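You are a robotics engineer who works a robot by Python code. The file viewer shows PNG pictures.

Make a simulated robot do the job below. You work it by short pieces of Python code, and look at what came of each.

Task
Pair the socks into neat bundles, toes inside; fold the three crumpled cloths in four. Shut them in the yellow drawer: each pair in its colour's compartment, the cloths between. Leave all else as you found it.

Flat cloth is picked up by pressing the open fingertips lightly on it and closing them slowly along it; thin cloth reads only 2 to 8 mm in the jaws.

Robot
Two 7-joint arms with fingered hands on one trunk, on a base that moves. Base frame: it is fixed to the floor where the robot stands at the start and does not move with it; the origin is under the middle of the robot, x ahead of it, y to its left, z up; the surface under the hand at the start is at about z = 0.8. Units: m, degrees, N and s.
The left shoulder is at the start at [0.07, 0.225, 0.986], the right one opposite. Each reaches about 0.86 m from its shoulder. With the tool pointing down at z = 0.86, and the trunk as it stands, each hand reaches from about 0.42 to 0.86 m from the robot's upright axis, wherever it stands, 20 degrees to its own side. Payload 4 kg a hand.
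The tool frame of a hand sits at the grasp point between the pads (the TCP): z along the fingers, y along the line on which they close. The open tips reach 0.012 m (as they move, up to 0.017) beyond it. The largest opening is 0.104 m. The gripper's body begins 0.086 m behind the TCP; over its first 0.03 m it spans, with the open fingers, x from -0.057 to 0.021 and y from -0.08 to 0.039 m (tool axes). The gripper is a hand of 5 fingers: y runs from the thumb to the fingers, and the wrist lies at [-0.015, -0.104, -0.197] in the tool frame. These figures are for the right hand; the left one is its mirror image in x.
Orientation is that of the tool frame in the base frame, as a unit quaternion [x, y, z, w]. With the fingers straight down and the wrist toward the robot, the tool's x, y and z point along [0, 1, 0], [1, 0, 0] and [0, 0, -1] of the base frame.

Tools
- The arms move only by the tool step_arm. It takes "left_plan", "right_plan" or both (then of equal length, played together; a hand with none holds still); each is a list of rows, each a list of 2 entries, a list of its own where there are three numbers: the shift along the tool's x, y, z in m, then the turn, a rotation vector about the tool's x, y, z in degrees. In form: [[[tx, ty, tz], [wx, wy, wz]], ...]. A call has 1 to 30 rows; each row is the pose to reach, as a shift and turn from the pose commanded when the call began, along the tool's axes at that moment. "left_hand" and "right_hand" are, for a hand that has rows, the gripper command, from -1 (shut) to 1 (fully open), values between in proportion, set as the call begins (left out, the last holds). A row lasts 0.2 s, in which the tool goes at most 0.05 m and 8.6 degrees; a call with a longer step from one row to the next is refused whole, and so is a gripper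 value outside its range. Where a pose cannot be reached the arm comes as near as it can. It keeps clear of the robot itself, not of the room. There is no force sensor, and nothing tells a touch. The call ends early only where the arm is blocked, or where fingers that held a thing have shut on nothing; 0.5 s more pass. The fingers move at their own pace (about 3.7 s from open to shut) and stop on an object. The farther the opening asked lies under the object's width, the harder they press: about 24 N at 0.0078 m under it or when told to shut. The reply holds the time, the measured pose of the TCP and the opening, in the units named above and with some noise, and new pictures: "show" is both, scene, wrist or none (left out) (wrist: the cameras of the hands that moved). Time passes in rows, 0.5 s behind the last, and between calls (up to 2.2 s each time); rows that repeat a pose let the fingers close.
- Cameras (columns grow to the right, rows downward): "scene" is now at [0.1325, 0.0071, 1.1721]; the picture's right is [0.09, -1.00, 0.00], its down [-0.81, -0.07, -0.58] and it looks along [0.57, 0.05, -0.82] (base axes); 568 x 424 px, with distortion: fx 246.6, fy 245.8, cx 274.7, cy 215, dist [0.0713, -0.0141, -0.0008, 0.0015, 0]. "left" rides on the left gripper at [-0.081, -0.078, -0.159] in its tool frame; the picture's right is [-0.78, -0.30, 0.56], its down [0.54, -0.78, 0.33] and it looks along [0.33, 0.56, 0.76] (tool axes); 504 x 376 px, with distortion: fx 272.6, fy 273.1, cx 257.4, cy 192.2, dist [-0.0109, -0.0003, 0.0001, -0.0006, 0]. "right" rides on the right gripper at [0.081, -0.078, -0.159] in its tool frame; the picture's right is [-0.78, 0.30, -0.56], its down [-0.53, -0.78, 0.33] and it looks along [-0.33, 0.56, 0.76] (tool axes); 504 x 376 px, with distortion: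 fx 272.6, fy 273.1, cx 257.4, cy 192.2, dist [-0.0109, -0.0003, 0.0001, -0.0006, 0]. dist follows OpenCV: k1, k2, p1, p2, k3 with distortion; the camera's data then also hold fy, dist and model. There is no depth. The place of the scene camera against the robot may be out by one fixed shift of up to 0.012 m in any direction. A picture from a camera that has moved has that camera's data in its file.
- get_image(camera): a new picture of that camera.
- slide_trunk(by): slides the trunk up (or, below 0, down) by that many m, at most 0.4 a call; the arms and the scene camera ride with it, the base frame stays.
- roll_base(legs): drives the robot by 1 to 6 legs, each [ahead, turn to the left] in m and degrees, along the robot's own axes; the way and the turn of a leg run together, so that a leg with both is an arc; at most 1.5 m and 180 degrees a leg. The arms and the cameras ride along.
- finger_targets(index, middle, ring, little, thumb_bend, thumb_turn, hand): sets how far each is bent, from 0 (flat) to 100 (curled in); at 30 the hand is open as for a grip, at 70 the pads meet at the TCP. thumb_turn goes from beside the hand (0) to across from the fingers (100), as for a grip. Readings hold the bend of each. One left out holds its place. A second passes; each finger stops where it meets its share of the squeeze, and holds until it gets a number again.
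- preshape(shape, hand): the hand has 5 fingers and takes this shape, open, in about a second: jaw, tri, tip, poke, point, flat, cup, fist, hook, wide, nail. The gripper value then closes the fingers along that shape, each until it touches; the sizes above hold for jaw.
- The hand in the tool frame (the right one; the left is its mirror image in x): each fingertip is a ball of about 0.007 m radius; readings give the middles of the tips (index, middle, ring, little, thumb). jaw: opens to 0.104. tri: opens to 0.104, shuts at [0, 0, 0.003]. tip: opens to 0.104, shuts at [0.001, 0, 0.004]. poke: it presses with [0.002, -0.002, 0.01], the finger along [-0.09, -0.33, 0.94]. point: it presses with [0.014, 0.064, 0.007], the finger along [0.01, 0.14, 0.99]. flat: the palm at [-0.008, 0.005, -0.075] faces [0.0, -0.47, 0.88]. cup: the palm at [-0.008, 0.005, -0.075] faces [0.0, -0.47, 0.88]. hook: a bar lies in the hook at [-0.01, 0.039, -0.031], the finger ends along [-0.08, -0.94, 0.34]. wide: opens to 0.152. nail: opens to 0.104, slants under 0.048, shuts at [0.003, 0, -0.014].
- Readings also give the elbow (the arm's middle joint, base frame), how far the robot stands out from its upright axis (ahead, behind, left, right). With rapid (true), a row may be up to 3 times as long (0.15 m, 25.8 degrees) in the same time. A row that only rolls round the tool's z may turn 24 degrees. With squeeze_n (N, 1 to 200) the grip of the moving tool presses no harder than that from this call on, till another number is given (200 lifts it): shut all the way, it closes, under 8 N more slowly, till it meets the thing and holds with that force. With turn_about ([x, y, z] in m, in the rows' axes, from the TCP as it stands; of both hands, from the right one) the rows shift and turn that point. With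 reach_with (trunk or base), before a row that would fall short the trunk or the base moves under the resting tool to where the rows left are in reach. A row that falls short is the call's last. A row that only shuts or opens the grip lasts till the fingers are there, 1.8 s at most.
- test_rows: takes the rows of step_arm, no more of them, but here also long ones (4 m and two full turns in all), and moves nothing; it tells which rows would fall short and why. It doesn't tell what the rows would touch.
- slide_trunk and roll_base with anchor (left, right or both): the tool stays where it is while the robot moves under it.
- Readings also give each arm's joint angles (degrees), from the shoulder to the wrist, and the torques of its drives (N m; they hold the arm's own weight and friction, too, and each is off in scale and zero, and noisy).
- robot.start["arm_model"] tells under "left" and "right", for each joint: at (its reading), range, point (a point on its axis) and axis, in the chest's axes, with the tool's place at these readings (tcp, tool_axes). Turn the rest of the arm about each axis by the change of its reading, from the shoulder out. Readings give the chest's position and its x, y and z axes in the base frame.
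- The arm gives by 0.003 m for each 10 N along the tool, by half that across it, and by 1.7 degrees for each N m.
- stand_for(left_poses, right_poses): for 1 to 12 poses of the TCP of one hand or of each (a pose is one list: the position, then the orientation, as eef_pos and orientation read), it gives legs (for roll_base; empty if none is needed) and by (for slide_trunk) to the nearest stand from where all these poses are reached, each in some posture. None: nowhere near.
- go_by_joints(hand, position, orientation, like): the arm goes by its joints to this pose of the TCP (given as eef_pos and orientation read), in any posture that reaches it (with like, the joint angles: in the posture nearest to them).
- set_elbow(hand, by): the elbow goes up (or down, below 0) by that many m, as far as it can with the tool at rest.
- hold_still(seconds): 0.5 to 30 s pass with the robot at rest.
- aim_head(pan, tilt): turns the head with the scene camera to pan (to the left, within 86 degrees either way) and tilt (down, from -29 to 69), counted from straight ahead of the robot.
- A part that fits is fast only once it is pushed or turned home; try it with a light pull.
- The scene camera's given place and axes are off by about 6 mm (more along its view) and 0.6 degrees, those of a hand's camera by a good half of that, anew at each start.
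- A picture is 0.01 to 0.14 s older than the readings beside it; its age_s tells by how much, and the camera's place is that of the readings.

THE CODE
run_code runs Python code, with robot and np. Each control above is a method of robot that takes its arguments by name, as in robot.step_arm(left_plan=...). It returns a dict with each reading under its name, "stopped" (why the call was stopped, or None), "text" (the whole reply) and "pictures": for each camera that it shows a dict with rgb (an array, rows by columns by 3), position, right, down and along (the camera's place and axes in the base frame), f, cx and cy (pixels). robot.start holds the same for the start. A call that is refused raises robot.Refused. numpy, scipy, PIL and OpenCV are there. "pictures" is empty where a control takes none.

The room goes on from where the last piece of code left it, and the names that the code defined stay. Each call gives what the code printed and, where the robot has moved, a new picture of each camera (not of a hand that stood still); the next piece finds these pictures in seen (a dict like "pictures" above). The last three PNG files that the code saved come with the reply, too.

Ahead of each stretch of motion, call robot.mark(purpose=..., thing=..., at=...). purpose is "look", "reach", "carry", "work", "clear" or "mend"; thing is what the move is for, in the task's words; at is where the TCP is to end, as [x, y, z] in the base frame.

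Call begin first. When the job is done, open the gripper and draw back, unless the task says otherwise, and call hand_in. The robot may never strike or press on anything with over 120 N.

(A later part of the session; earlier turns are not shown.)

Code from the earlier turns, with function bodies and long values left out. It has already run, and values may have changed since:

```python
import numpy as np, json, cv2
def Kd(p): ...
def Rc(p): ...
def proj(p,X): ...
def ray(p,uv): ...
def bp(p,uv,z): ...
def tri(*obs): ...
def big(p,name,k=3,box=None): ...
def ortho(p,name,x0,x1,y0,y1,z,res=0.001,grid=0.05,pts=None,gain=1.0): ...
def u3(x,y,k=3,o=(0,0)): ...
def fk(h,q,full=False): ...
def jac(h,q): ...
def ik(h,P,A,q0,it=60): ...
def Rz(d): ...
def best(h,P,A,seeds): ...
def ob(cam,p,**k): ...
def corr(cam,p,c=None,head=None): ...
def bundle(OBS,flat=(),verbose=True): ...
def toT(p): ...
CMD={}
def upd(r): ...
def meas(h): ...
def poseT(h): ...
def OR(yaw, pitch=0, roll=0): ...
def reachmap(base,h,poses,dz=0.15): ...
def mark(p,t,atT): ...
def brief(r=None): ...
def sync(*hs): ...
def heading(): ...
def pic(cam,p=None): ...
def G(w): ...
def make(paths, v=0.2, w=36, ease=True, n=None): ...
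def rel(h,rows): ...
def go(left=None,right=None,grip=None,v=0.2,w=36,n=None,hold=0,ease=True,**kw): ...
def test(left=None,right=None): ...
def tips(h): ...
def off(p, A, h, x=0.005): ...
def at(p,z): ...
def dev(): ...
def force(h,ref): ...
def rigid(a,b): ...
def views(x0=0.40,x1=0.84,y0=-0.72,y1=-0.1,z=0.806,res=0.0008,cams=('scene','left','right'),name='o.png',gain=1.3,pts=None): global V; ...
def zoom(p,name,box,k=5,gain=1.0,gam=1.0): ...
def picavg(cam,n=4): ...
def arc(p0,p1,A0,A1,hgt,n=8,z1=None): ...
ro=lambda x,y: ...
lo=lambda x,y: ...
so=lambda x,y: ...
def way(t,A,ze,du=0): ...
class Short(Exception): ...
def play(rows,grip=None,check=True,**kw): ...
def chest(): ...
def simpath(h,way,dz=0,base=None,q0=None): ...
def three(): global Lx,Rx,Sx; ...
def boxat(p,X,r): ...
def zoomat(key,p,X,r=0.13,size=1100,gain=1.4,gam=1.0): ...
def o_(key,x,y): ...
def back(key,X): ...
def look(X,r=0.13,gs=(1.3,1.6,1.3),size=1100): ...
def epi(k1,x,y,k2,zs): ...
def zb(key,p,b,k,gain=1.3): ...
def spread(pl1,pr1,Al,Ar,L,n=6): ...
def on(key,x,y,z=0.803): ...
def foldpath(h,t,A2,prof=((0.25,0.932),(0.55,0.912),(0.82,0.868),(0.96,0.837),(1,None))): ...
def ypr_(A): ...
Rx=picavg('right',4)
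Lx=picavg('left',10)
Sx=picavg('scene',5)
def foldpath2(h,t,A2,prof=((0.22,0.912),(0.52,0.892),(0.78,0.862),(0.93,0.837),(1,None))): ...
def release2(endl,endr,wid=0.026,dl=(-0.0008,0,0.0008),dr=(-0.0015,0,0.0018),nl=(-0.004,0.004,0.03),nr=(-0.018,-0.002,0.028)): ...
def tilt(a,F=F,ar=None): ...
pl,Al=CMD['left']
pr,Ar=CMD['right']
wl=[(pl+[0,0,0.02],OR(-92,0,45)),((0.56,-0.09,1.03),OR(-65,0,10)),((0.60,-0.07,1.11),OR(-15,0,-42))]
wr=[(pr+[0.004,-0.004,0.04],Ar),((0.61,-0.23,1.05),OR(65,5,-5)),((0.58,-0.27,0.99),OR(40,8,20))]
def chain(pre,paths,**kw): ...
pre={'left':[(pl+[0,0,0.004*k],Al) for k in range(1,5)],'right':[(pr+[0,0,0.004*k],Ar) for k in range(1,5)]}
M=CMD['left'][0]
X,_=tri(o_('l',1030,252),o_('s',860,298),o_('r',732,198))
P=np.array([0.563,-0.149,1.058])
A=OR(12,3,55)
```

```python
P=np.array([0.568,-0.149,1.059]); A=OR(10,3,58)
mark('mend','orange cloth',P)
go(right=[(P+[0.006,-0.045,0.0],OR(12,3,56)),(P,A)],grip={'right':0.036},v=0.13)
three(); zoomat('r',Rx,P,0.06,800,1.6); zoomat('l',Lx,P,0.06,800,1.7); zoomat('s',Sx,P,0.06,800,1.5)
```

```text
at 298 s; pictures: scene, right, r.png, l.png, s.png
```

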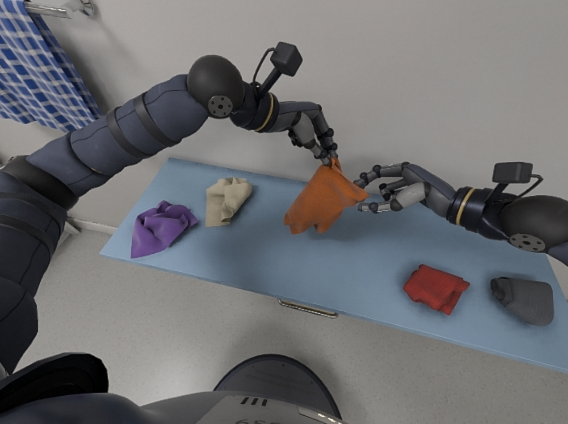

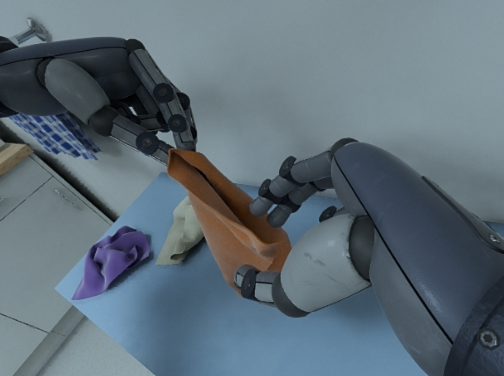

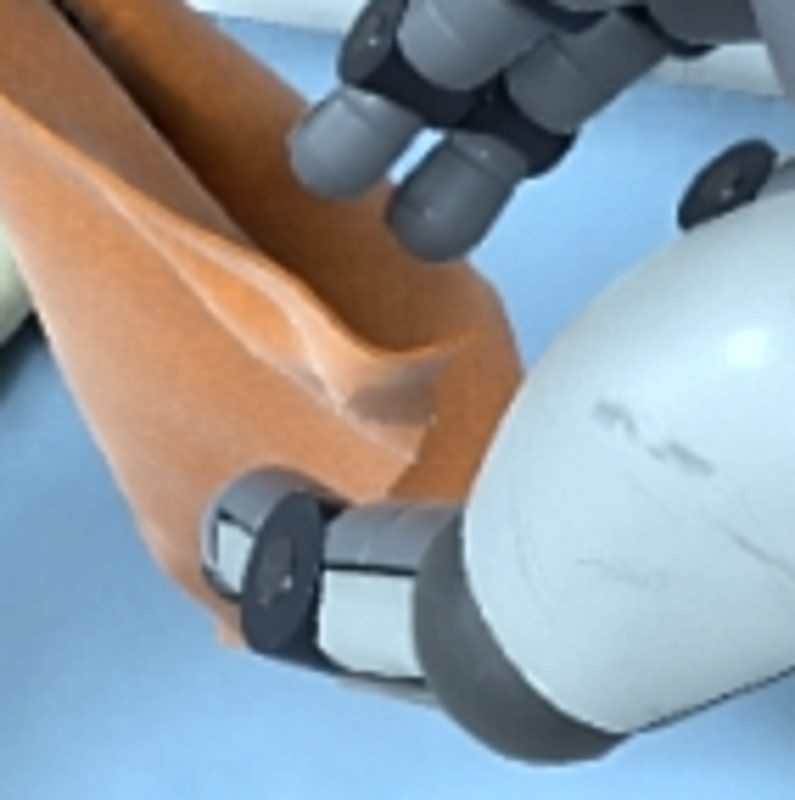

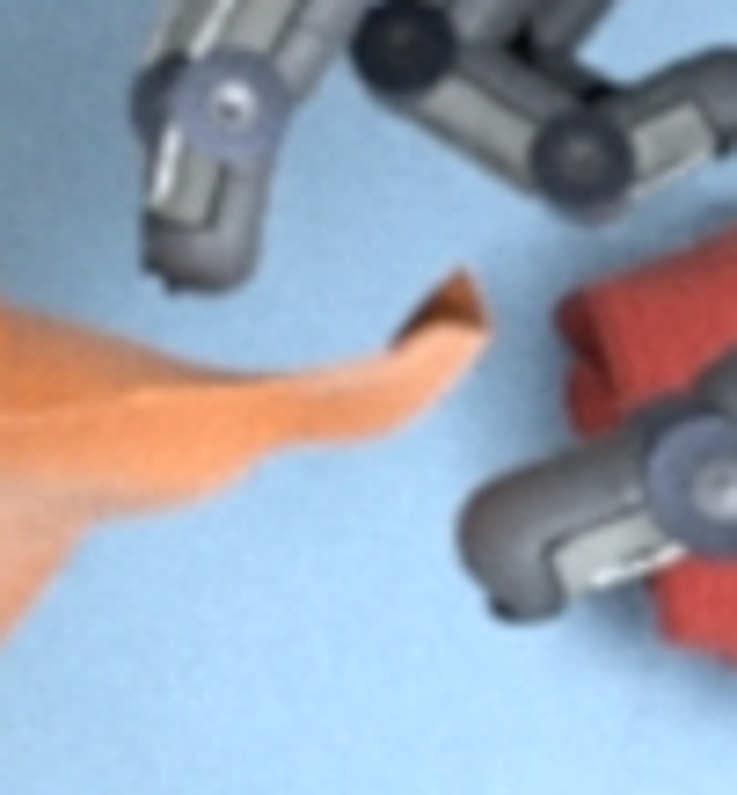

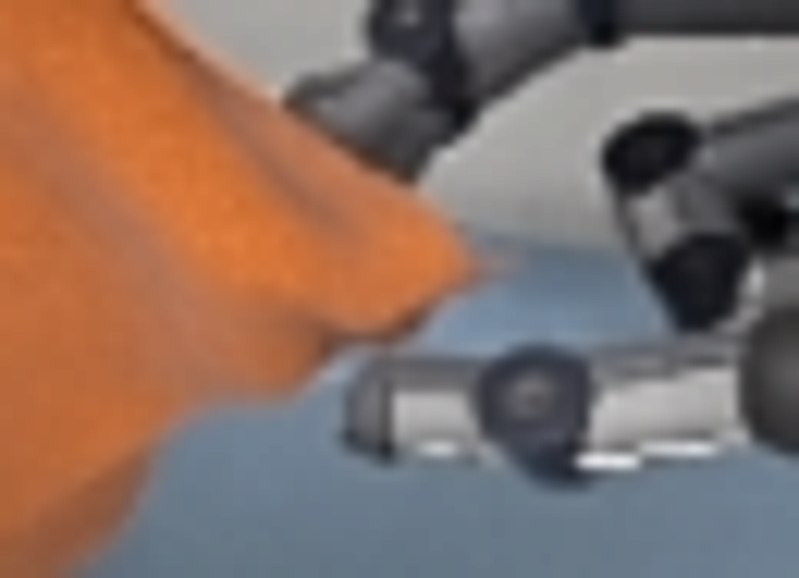

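```python
P,A=CMD['right']
play({'right':[(P+np.array([0.0004,0.0002,0])*min(k,5),A) for k in range(1,8)]},{'right':0},squeeze_n=8)
pl,Al=CMD['left']; pr,Ar=CMD['right']
pre={'left':[(pl,Al)]*2+[(pl+[0,0.004,0.002],Al)],'right':[(pr,Ar)]*2+[(pr+[0,0,0.004],Ar)]}
wl=[(pl+[-0.005,0.05,0.0],OR(-20,0,-42)),((0.56,0.02,0.96),OR(-45,15,-15))]
wr=[(pr+[0.012,-0.015,0.035],OR(16,5,42)),((0.605,-0.18,1.13),OR(22,10,18))]
mark('mend','orange cloth',wr[-1][0])
play(chain(pre,{'left':wl,'right':wr},v=0.14,w=32),{'left':0.034})
brief()
for i in range(6): pic('scene')
look(np.array([0.60,-0.17,0.96]),0.17)
```

```text
left [0.5606 0.0198 0.9596] ypr [-45.2  15.1 -15. ] w 0.0333 q [45, 56, -59, 119, 72, -40, 9]
right [ 0.6048 -0.1804  1.1303] ypr [22.  10.  17.8] w 0.0 q [97, 60, -86, 124, 73, -51, 56]
t 305.1 stopped None
at 309 s; pictures: scene, right, left, r.png, l.png, s.png
```

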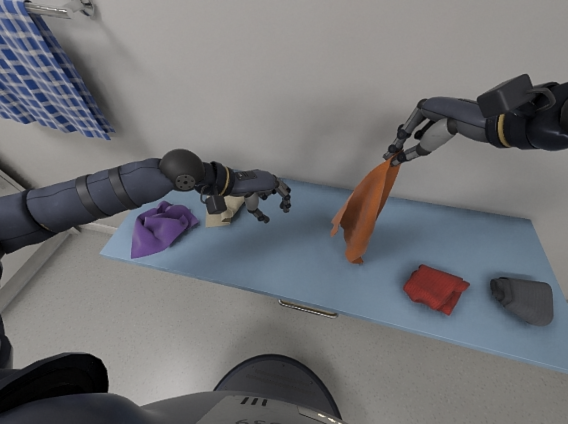

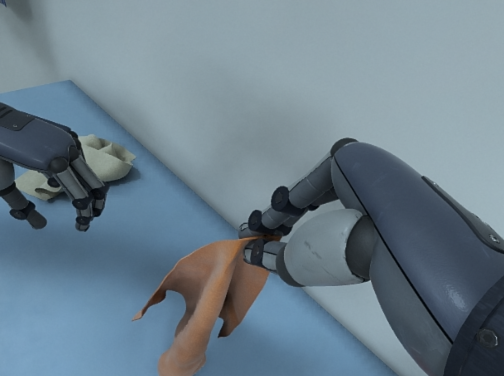

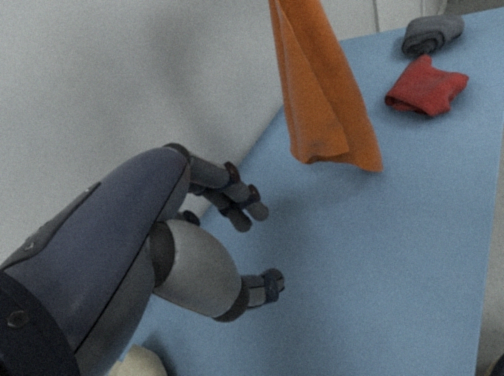

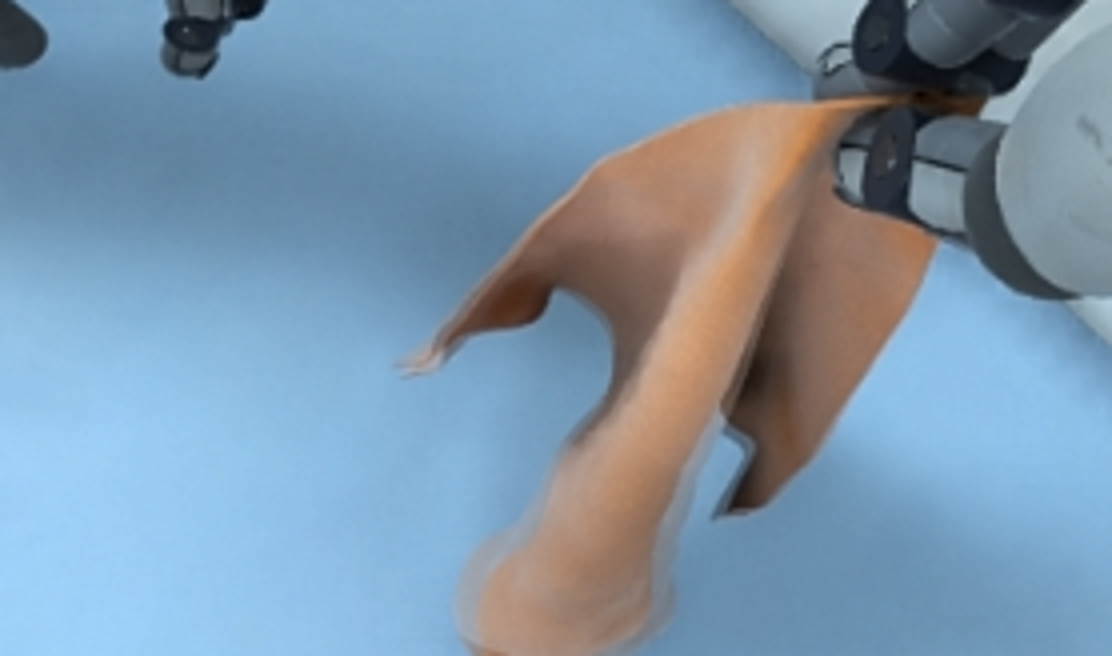

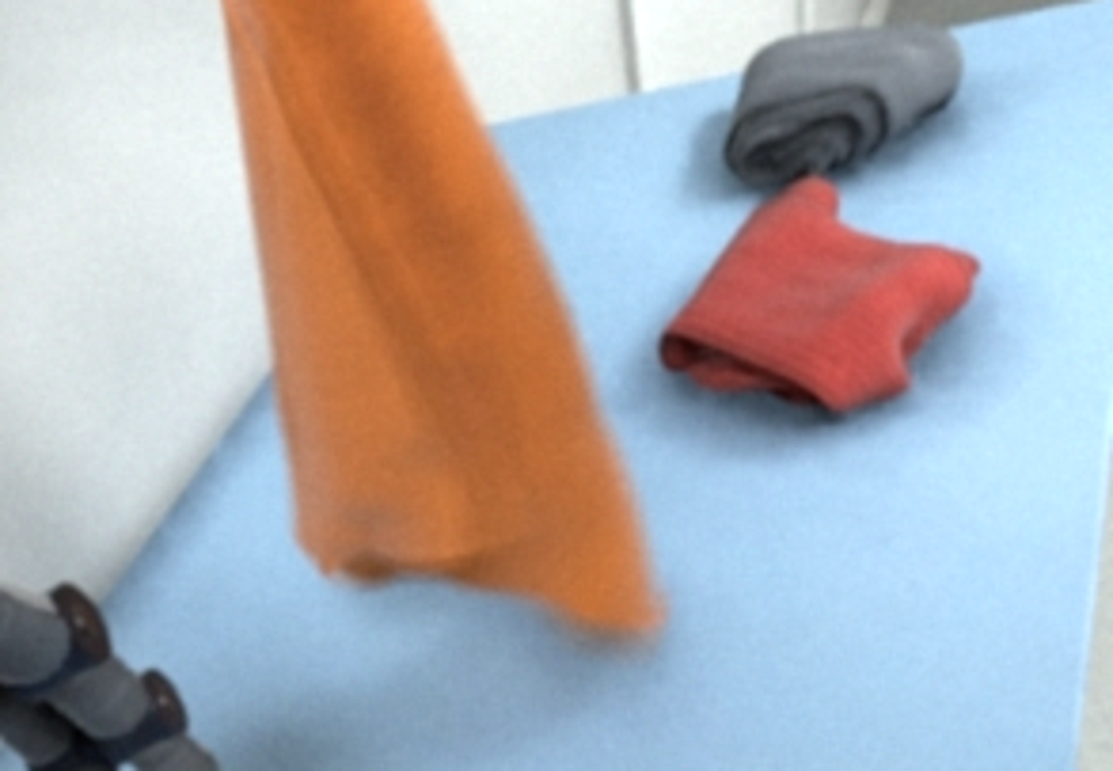

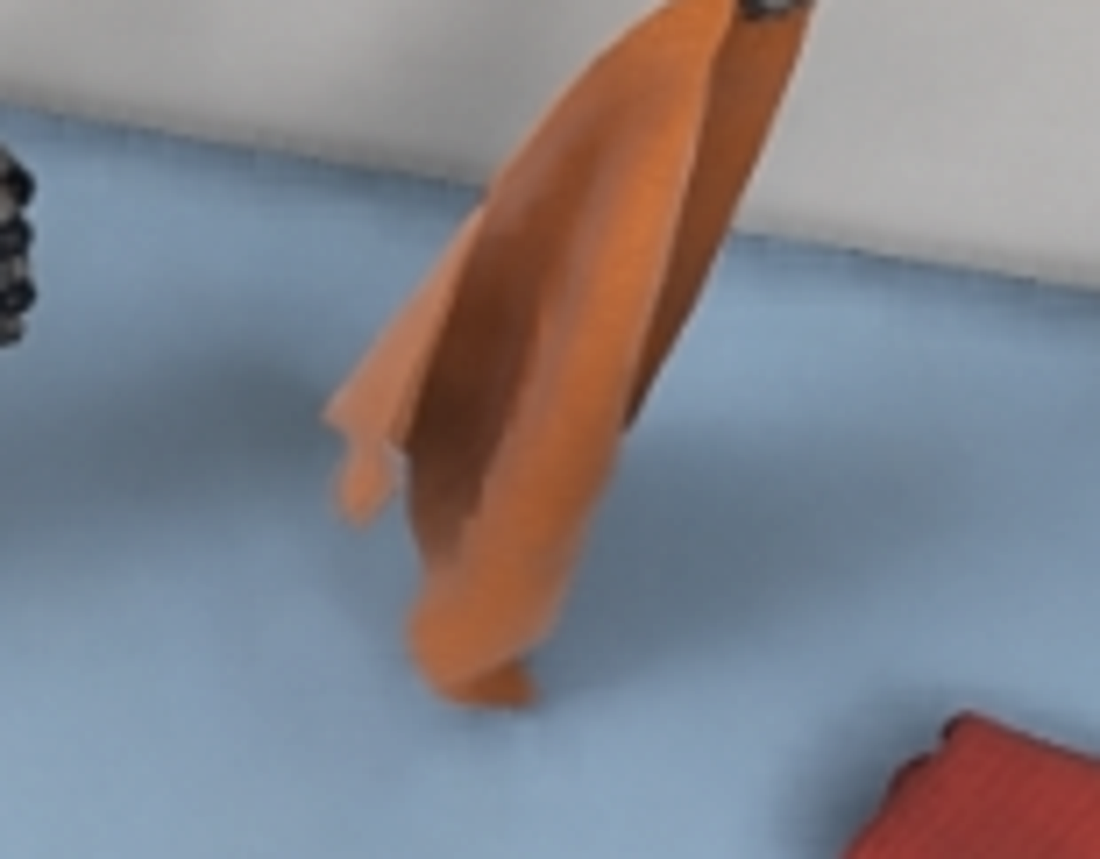

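```python
for i in range(8): pic('scene')
look(np.array([0.59,-0.14,0.92]),0.10)
```

```text
at 310 s; pictures: r.png, l.png, s.png
```

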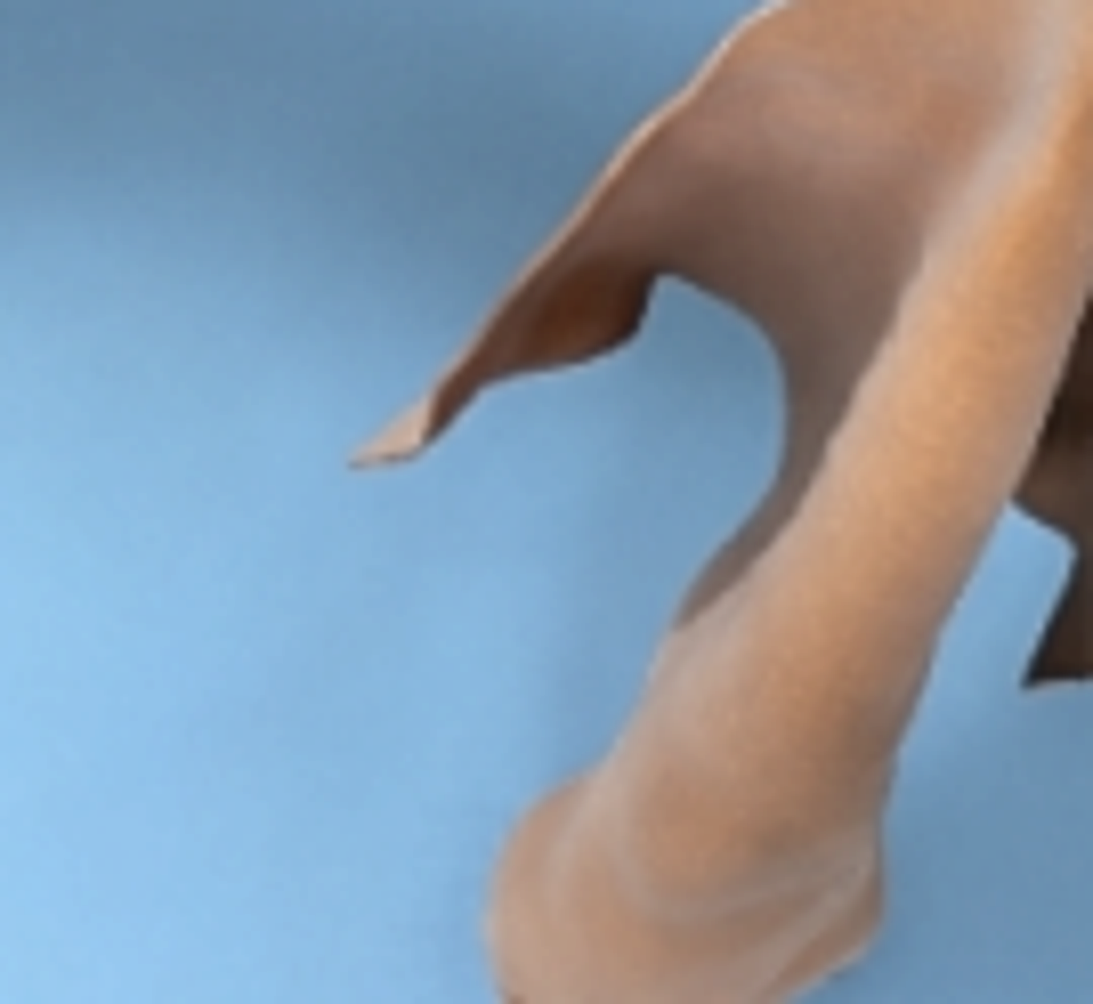

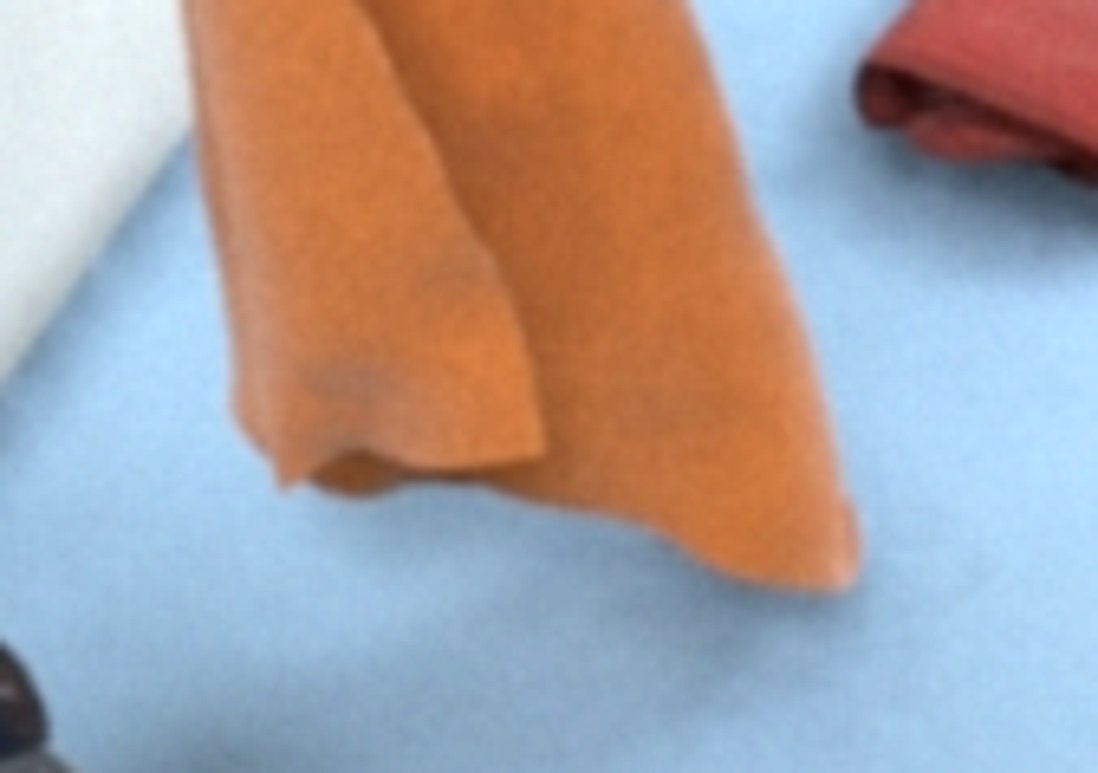

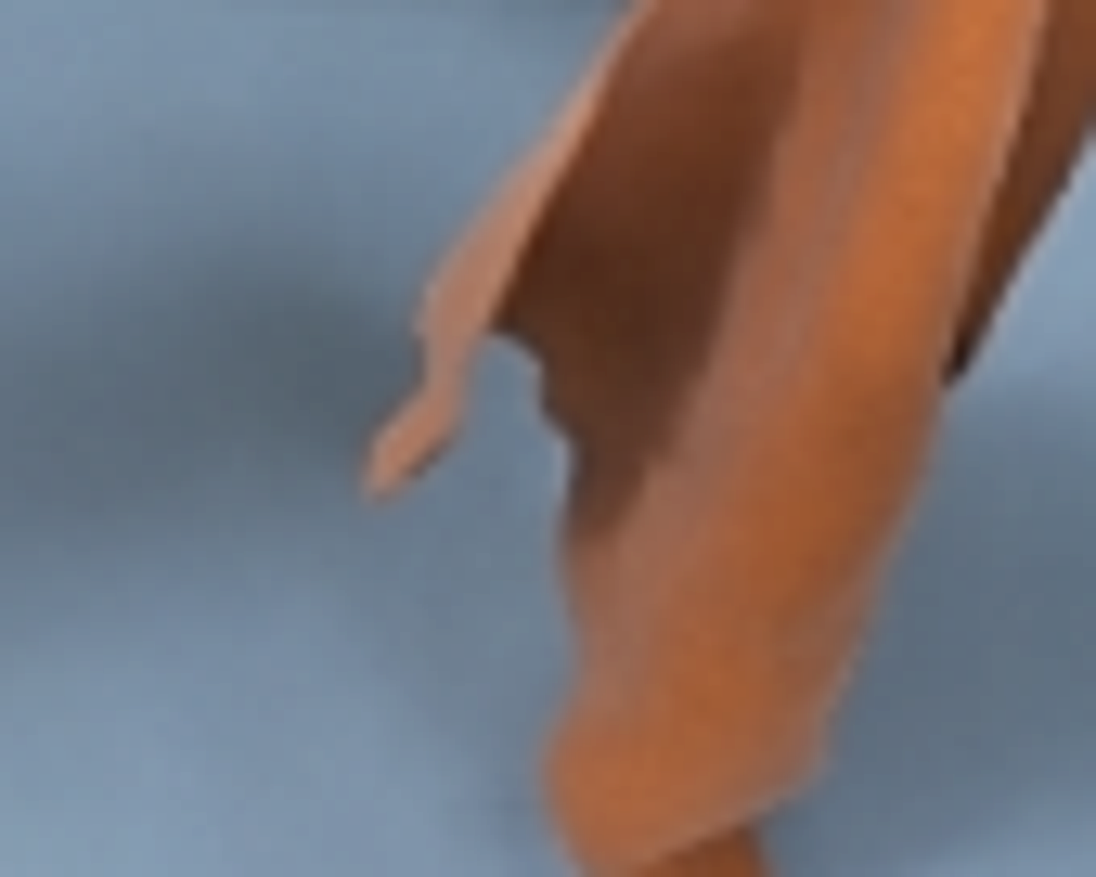

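```python
tip,e=tri(o_('r',350,465),o_('l',545,458),o_('s',372,495)); print('tip',tip,e)
epi('l',420,470,'rs',[0.885,0.89,0.895,0.90,0.905])
epi('l',500,270,'rs',[0.925,0.93,0.935,0.94,0.945])
epi('l',285,490,'rs',[0.88,0.885,0.89,0.895])
for yw in (-20,-35):
    w=[((0.605,-0.18,1.13),OR(yw,10,18))]; test(right=w); print(simpath('right',w))
for yw in (0,15,30):
    w=[((0.57,-0.06,0.93),OR(yw-10,3,-45)),((0.59,-0.11,0.91),OR(yw,3,-55))]; test(left=w); print(simpath('left',w))
```

```text
tip [ 0.562  -0.1118  0.9207] [0.0015, 0.0003, 0.0016]
[ 0.606 -0.142  0.885] [('r', [692.0, 446.0]), ('s', [521.0, 442.0])]
[ 0.603 -0.137  0.89 ] [('r', [659.0, 432.0]), ('s', [500.0, 438.0])]
[ 0.599 -0.132  0.895] [('r', [626.0, 418.0]), ('s', [478.0, 434.0])]
[ 0.596 -0.127  0.9  ] [('r', [591.0, 403.0]), ('s', [456.0, 430.0])]
[ 0.592 -0.122  0.905] [('r', [556.0, 388.0]), ('s', [434.0, 426.0])]
[ 0.584 -0.152  0.925] [('r', [658.0, 525.0]), ('s', [613.0, 436.0])]
[ 0.58  -0.146  0.93 ] [('r', [613.0, 505.0]), ('s', [583.0, 431.0])]
[ 0.577 -0.14   0.935] [('r', [567.0, 484.0]), ('s', [553.0, 426.0])]
[ 0.573 -0.133  0.94 ] [('r', [520.0, 462.0]), ('s', [522.0, 421.0])]
[ 0.569 -0.127  0.945] [('r', [471.0, 440.0]), ('s', [491.0, 416.0])]
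[ 0.637 -0.139  0.88 ] [('r', [803.0, 315.0]), ('s', [512.0, 331.0])]
[ 0.633 -0.134  0.885] [('r', [772.0, 303.0]), ('s', [492.0, 329.0])]
[ 0.629 -0.129  0.89 ] [('r', [740.0, 291.0]), ('s', [471.0, 326.0])]
[ 0.624 -0.125  0.895] [('r', [707.0, 279.0]), ('s', [451.0, 324.0])]
every row is in reach
right fingertips at the last pose, as now bent (base frame): [[0.633, -0.018, 1.13], [0.634, -0.035, 1.124], [0.611, -0.071, 1.183], [0.61, -0.084, 1.184], [0.623, -0.027, 1.125]]
[(0, [99, 44, -88, 131, 51, -91, 112])]
every row is in reach
right fingertips at the last pose, as now bent (base frame): [[0.636, -0.019, 1.13], [0.632, -0.036, 1.124], [0.601, -0.065, 1.182], [0.596, -0.077, 1.184], [0.624, -0.025, 1.125]]
[(0, [99, 36, -88, 128, 52, -106, 126])]
every row is in reach
left fingertips at the last pose, as now bent (base frame): [[0.624, 0.034, 0.916], [0.623, 0.044, 0.902], [0.578, 0.092, 0.921], [0.574, 0.103, 0.916], [0.576, 0.027, 0.907]]
[(0, [30, 40, -52, 116, 44, -42, 62]), (0, [21, 28, -49, 110, 27, -36, 73])]
every row is in reach
left fingertips at the last pose, as now bent (base frame): [[0.624, 0.04, 0.916], [0.62, 0.049, 0.902], [0.564, 0.084, 0.921], [0.557, 0.094, 0.916], [0.579, 0.022, 0.907]]
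[(0, [19, 33, -45, 122, 19, -53, 79]), (0, [11, 20, -43, 114, 1, -46, 88])]
every row is in reach
left fingertips at the last pose, as now bent (base frame): [[0.622, 0.047, 0.916], [0.616, 0.054, 0.902], [0.553, 0.073, 0.921], [0.544, 0.081, 0.916], [0.583, 0.017, 0.907]]
[(0, [11, 24, -43, 126, -1, -65, 88]), (0, [5, 11, -44, 116, -22, -55, 100])]
at 310 s; pictures: scene
```

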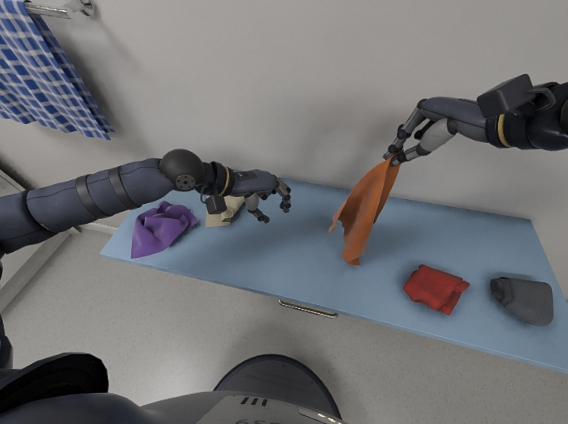

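```python
P=np.array([0.572,-0.119,0.925]); A=OR(38,10,-60)
w=[(P-A[:,2]*0.05+[0,0.005,-0.005],OR(32,10,-58)),(P,A)]
test(left=w); print(simpath('left',w))
mark('mend','orange cloth',P)
go(left=w,grip={'left':0.031},v=0.12,w=38)
brief()
three(); zoomat('r',Rx,P,0.06,800,1.6); zoomat('l',Lx,P,0.06,800,1.7); zoomat('s',Sx,P,0.06,800,1.5)
```

```text
every row is in reach
left fingertips at the last pose, as now bent (base frame): [[0.604, 0.036, 0.934], [0.599, 0.043, 0.92], [0.532, 0.054, 0.93], [0.523, 0.061, 0.924], [0.571, 0.002, 0.919]]
[(0, [-14, 4, -35, 127, -30, -45, 86]), (0, [-14, -8, -35, 115, -44, -39, 92])]
left [ 0.5728 -0.1186  0.9247] ypr [ 38.2   9.8 -60. ] w 0.0304 q [-6, 2, -43, 115, -46, -49, 106]
right [ 0.6044 -0.1803  1.1303] ypr [22.  10.  17.8] w 0.0 q [97, 60, -86, 124, 73, -51, 56]
t 313.6 stopped None
at 315 s; pictures: scene, left, r.png, l.png, s.png
```

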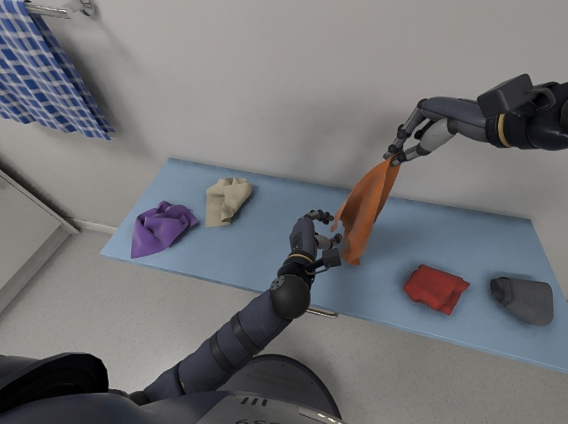

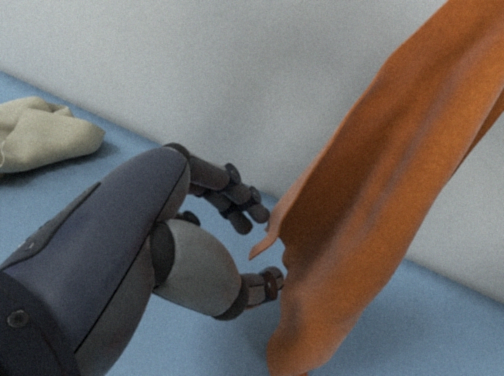

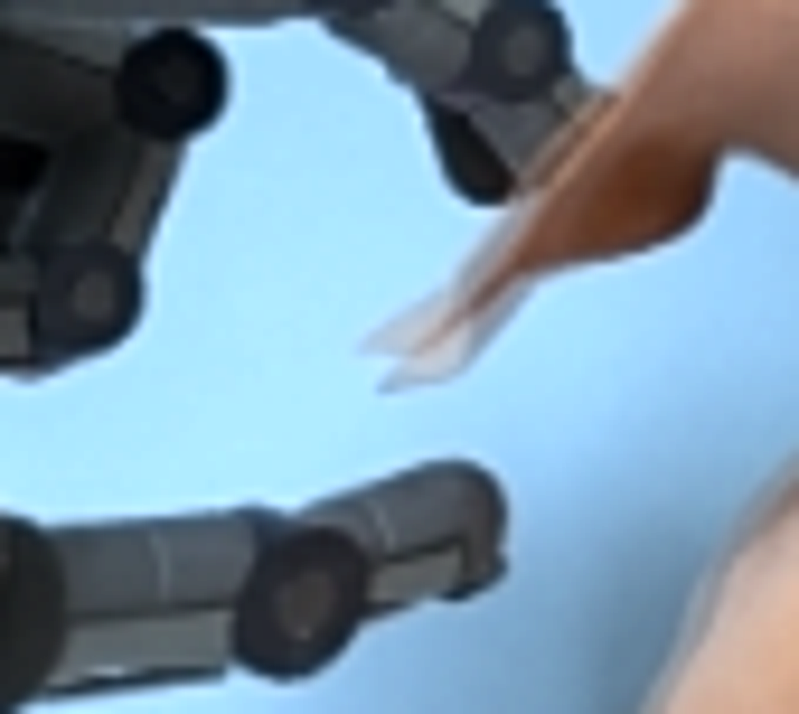

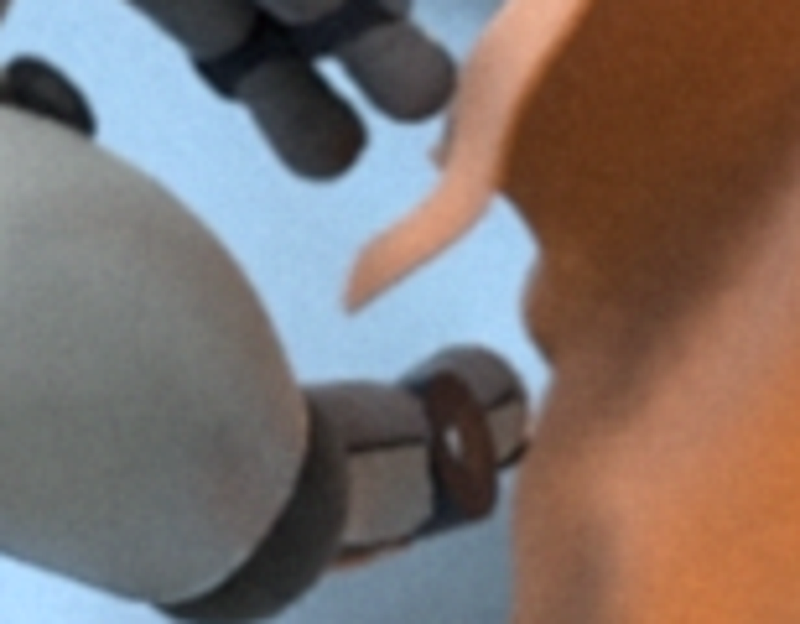

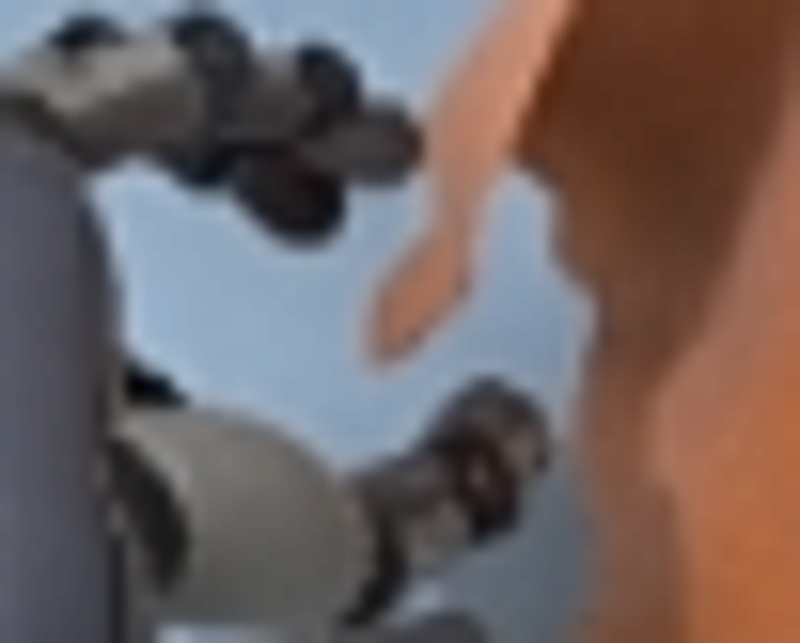

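```python
P,A=CMD['left']
play({'left':[(P+(A[:,1]*0.0016+A[:,2]*0.0006)*min(k,5),A) for k in range(1,8)]},{'left':0},squeeze_n=8)
three(); zoomat('r',Rx,P,0.06,800,1.6); zoomat('l',Lx,P,0.06,800,1.7); zoomat('s',Sx,P,0.06,800,1.5)
print(np.linalg.norm(CMD['left'][0]-CMD['right'][0]))
```

```text
0.21627939089109585
at 319 s; pictures: scene, left, r.png, l.png, s.png
```

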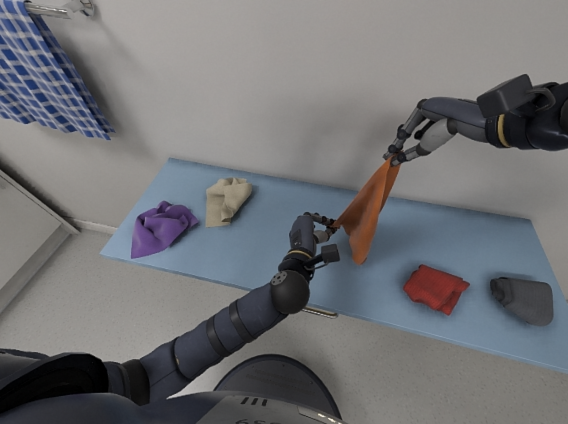

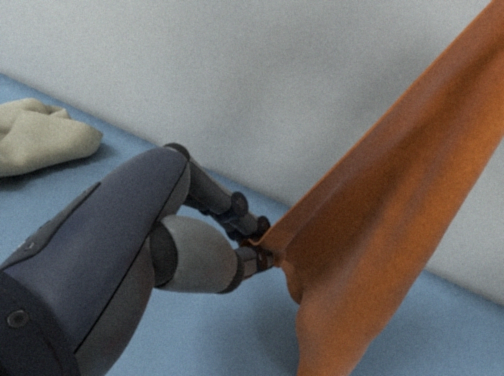

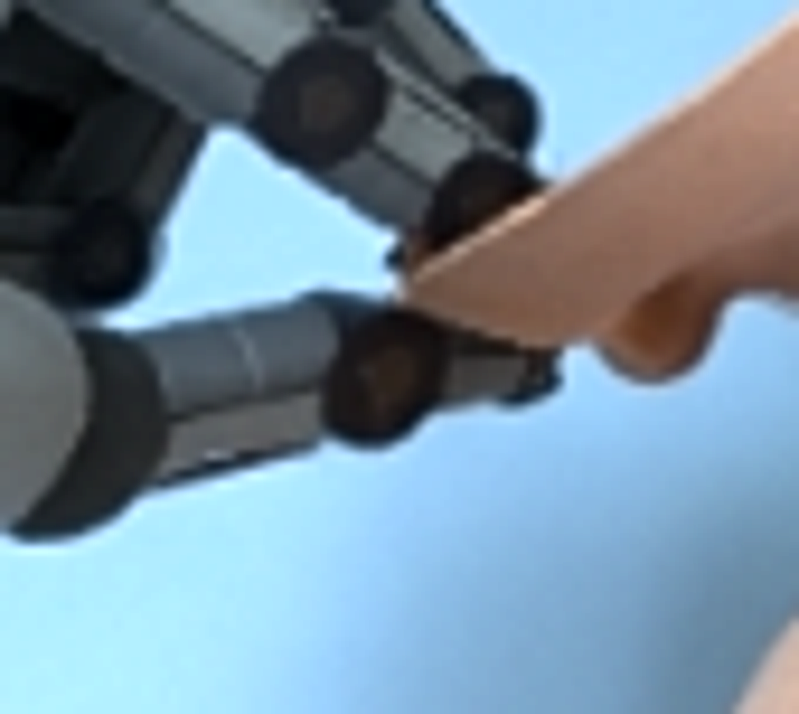

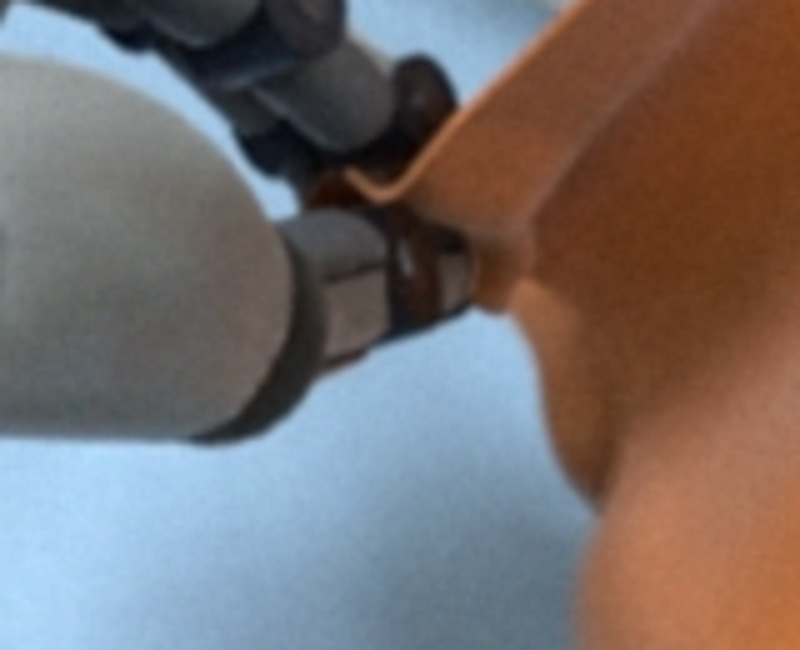

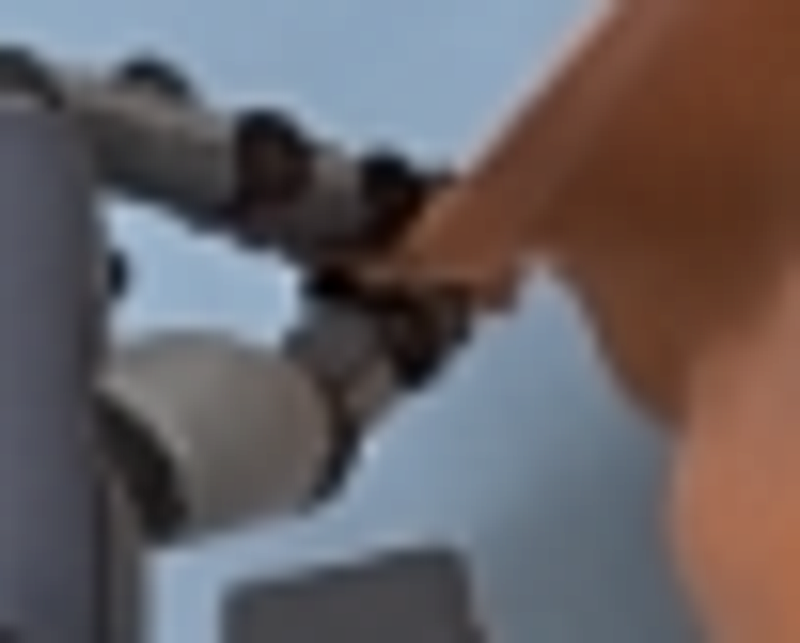

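```python
Al=OR(-20,8,-10); Ar=OR(20,8,12)
wl,wr=spread((0.555,-0.037,1.085),(0.555,-0.250,1.085),Al,Ar,0.208)
test(left=wl,right=wr); print(simpath('left',wl)[-1],simpath('right',wr)[-1])
mark('work','orange cloth',wr[-1][0])
go(left=wl,right=wr,v=0.17)
brief()
for i in range(4): pic('scene')
look(np.array([0.555,-0.14,0.98]),0.18)
```

```text
every row is in reach
left fingertips at the last pose, as now bent (base frame): [[0.548, 0.089, 1.083], [0.552, 0.105, 1.079], [0.539, 0.135, 1.145], [0.538, 0.148, 1.147], [0.541, 0.1, 1.08]]
right fingertips at the last pose, as now bent (base frame): [[0.595, -0.099, 1.084], [0.606, -0.112, 1.08], [0.609, -0.147, 1.142], [0.616, -0.158, 1.145], [0.592, -0.112, 1.08]]
(0, [51, 26, -42, 131, 42, -98, 51]) (0, [94, 74, -89, 135, 68, -53, 54])
left [ 0.5556 -0.0372  1.0857] ypr [-20.1   7.9 -10.2] w 0.0 q [51, 26, -42, 131, 42, -98, 51]
right [ 0.5553 -0.25    1.0851] ypr [20.3  8.3 12.1] w 0.0 q [92, 74, -88, 135, 68, -53, 54]
t 322.1 stopped None
at 323 s; pictures: scene, right, left, r.png, l.png, s.png
```

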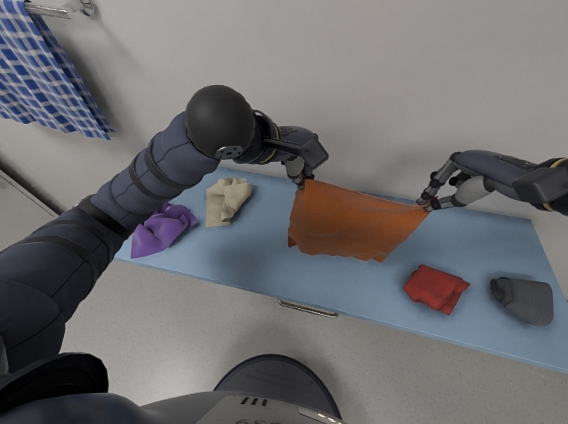

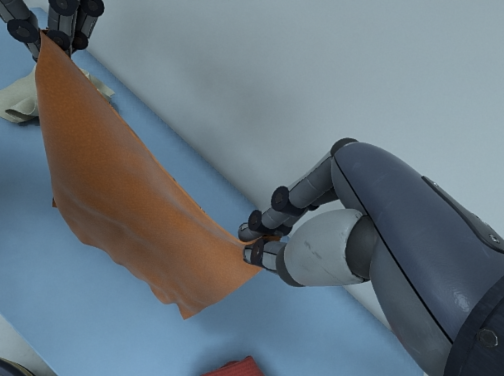

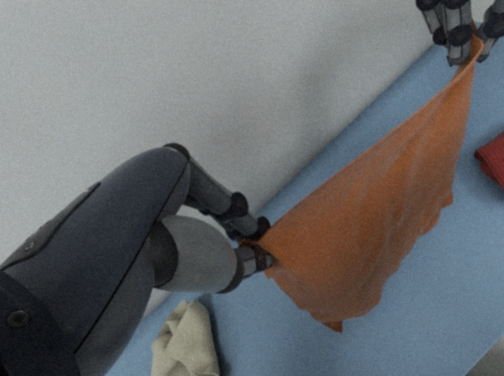

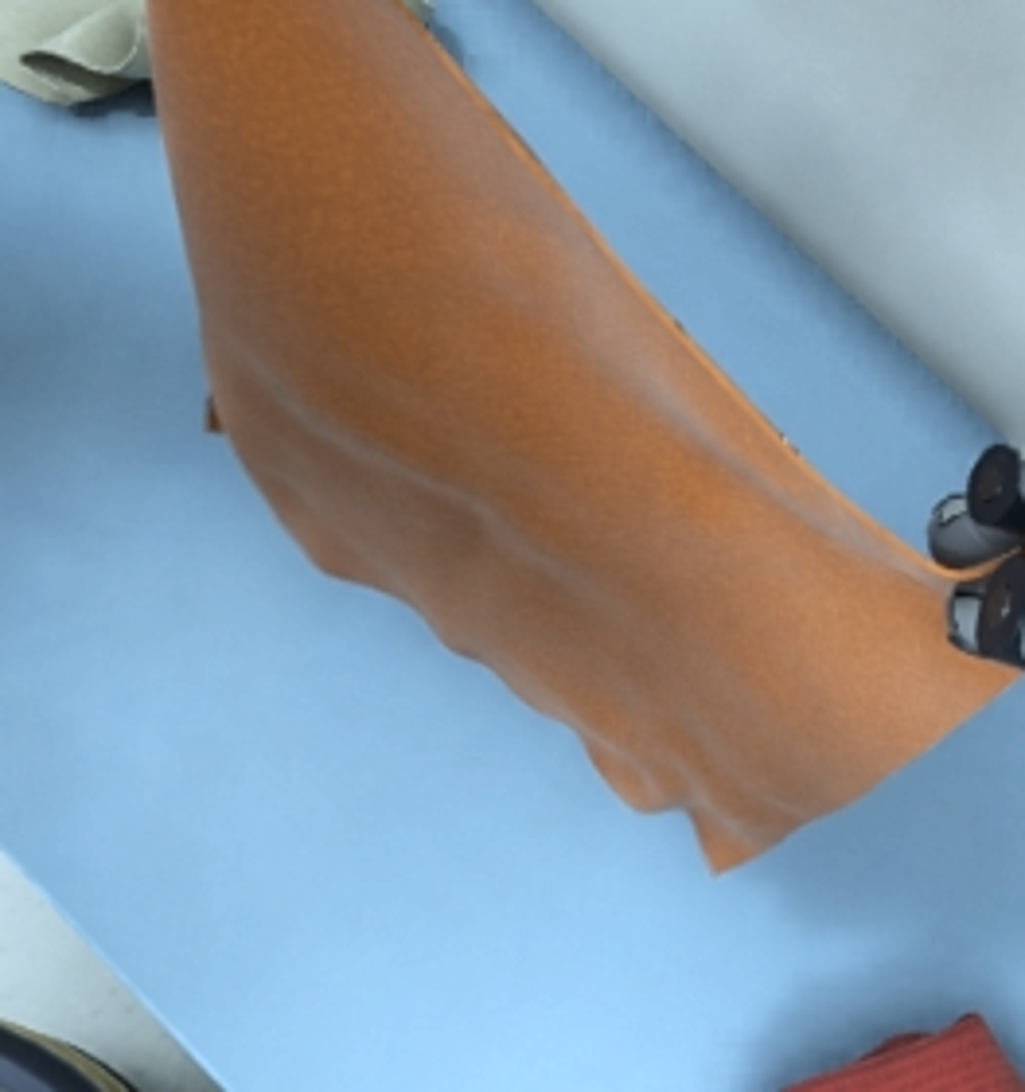

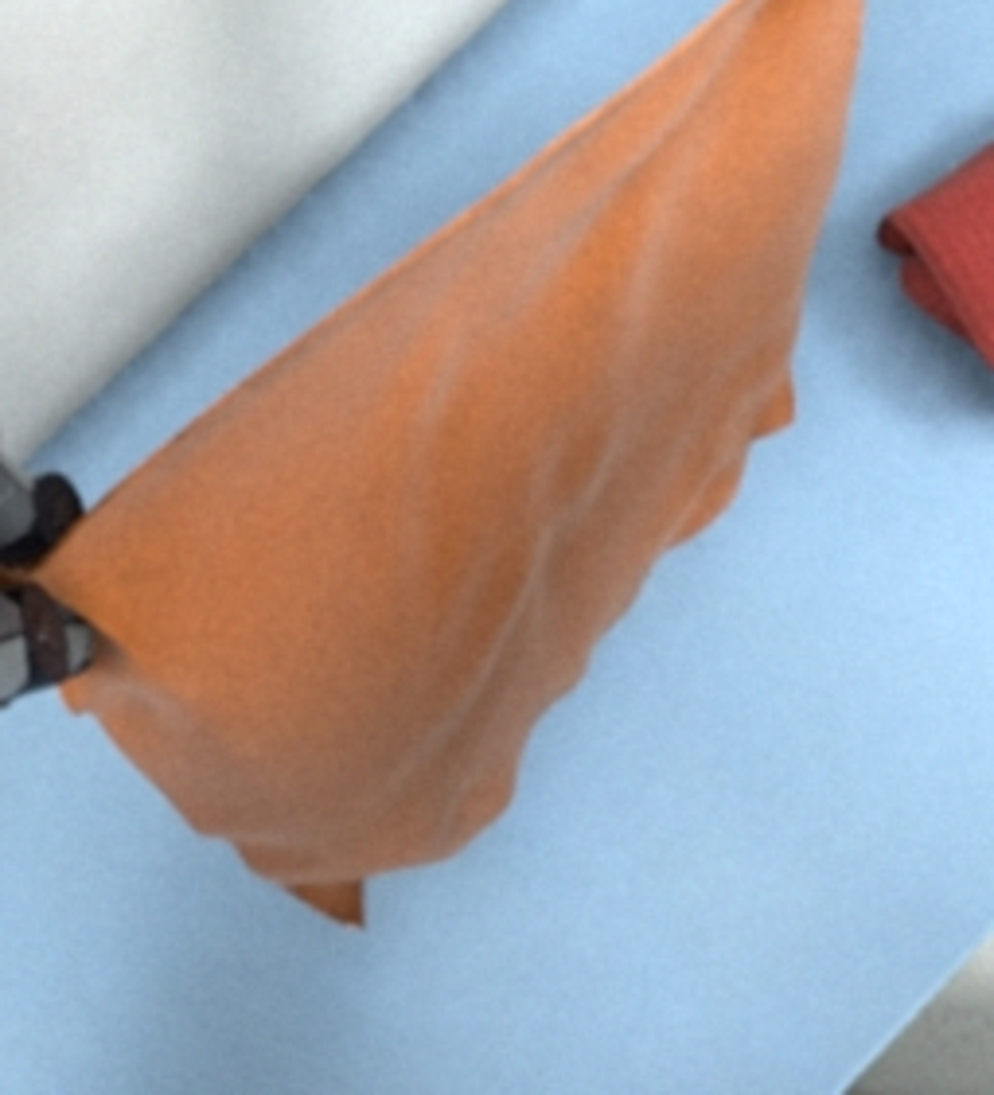

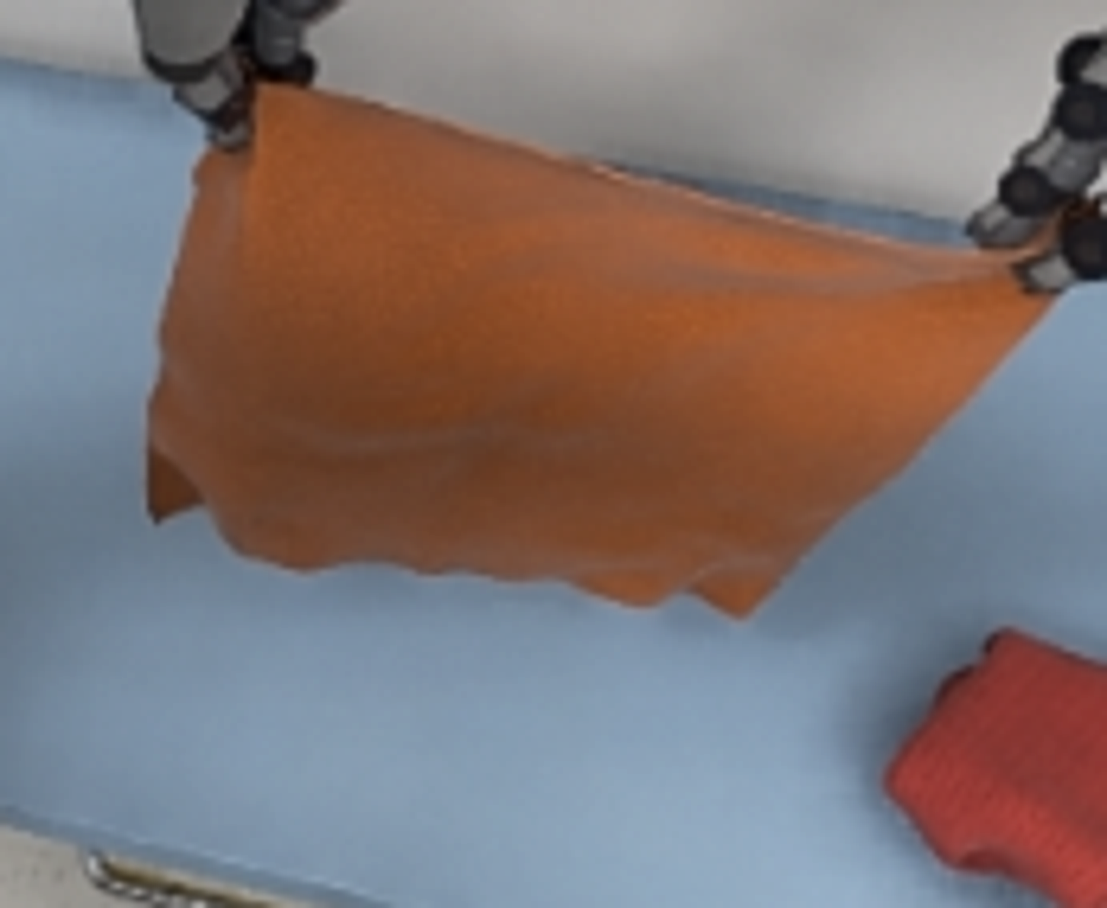

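```python
path=[(0.538,1.052),(0.585,1.018),(0.64,0.968),(0.680,0.928)]
Al=OR(-20,3,-10); Ar=OR(20,3,12)
wl=[((u,-0.036,z),Al) for u,z in path]; wr=[((u,-0.251,z),Ar) for u,z in path]
mark('work','orange cloth',wr[-1][0])
go(left=wl,right=wr,v=0.09)
brief()
look(np.array([0.62,-0.14,0.85]),0.19)
```

```text
left [ 0.6807 -0.0359  0.9276] ypr [-20.1   3.   -9.9] w 0.0 q [44, 23, -49, 97, 36, -70, 33]
right [ 0.6798 -0.2509  0.9282] ypr [19.9  2.9 12.1] w 0.0 q [79, 55, -98, 101, 64, -36, 44]
t 326.4 stopped None
at 327 s; pictures: scene, right, left, r.png, l.png, s.png
```

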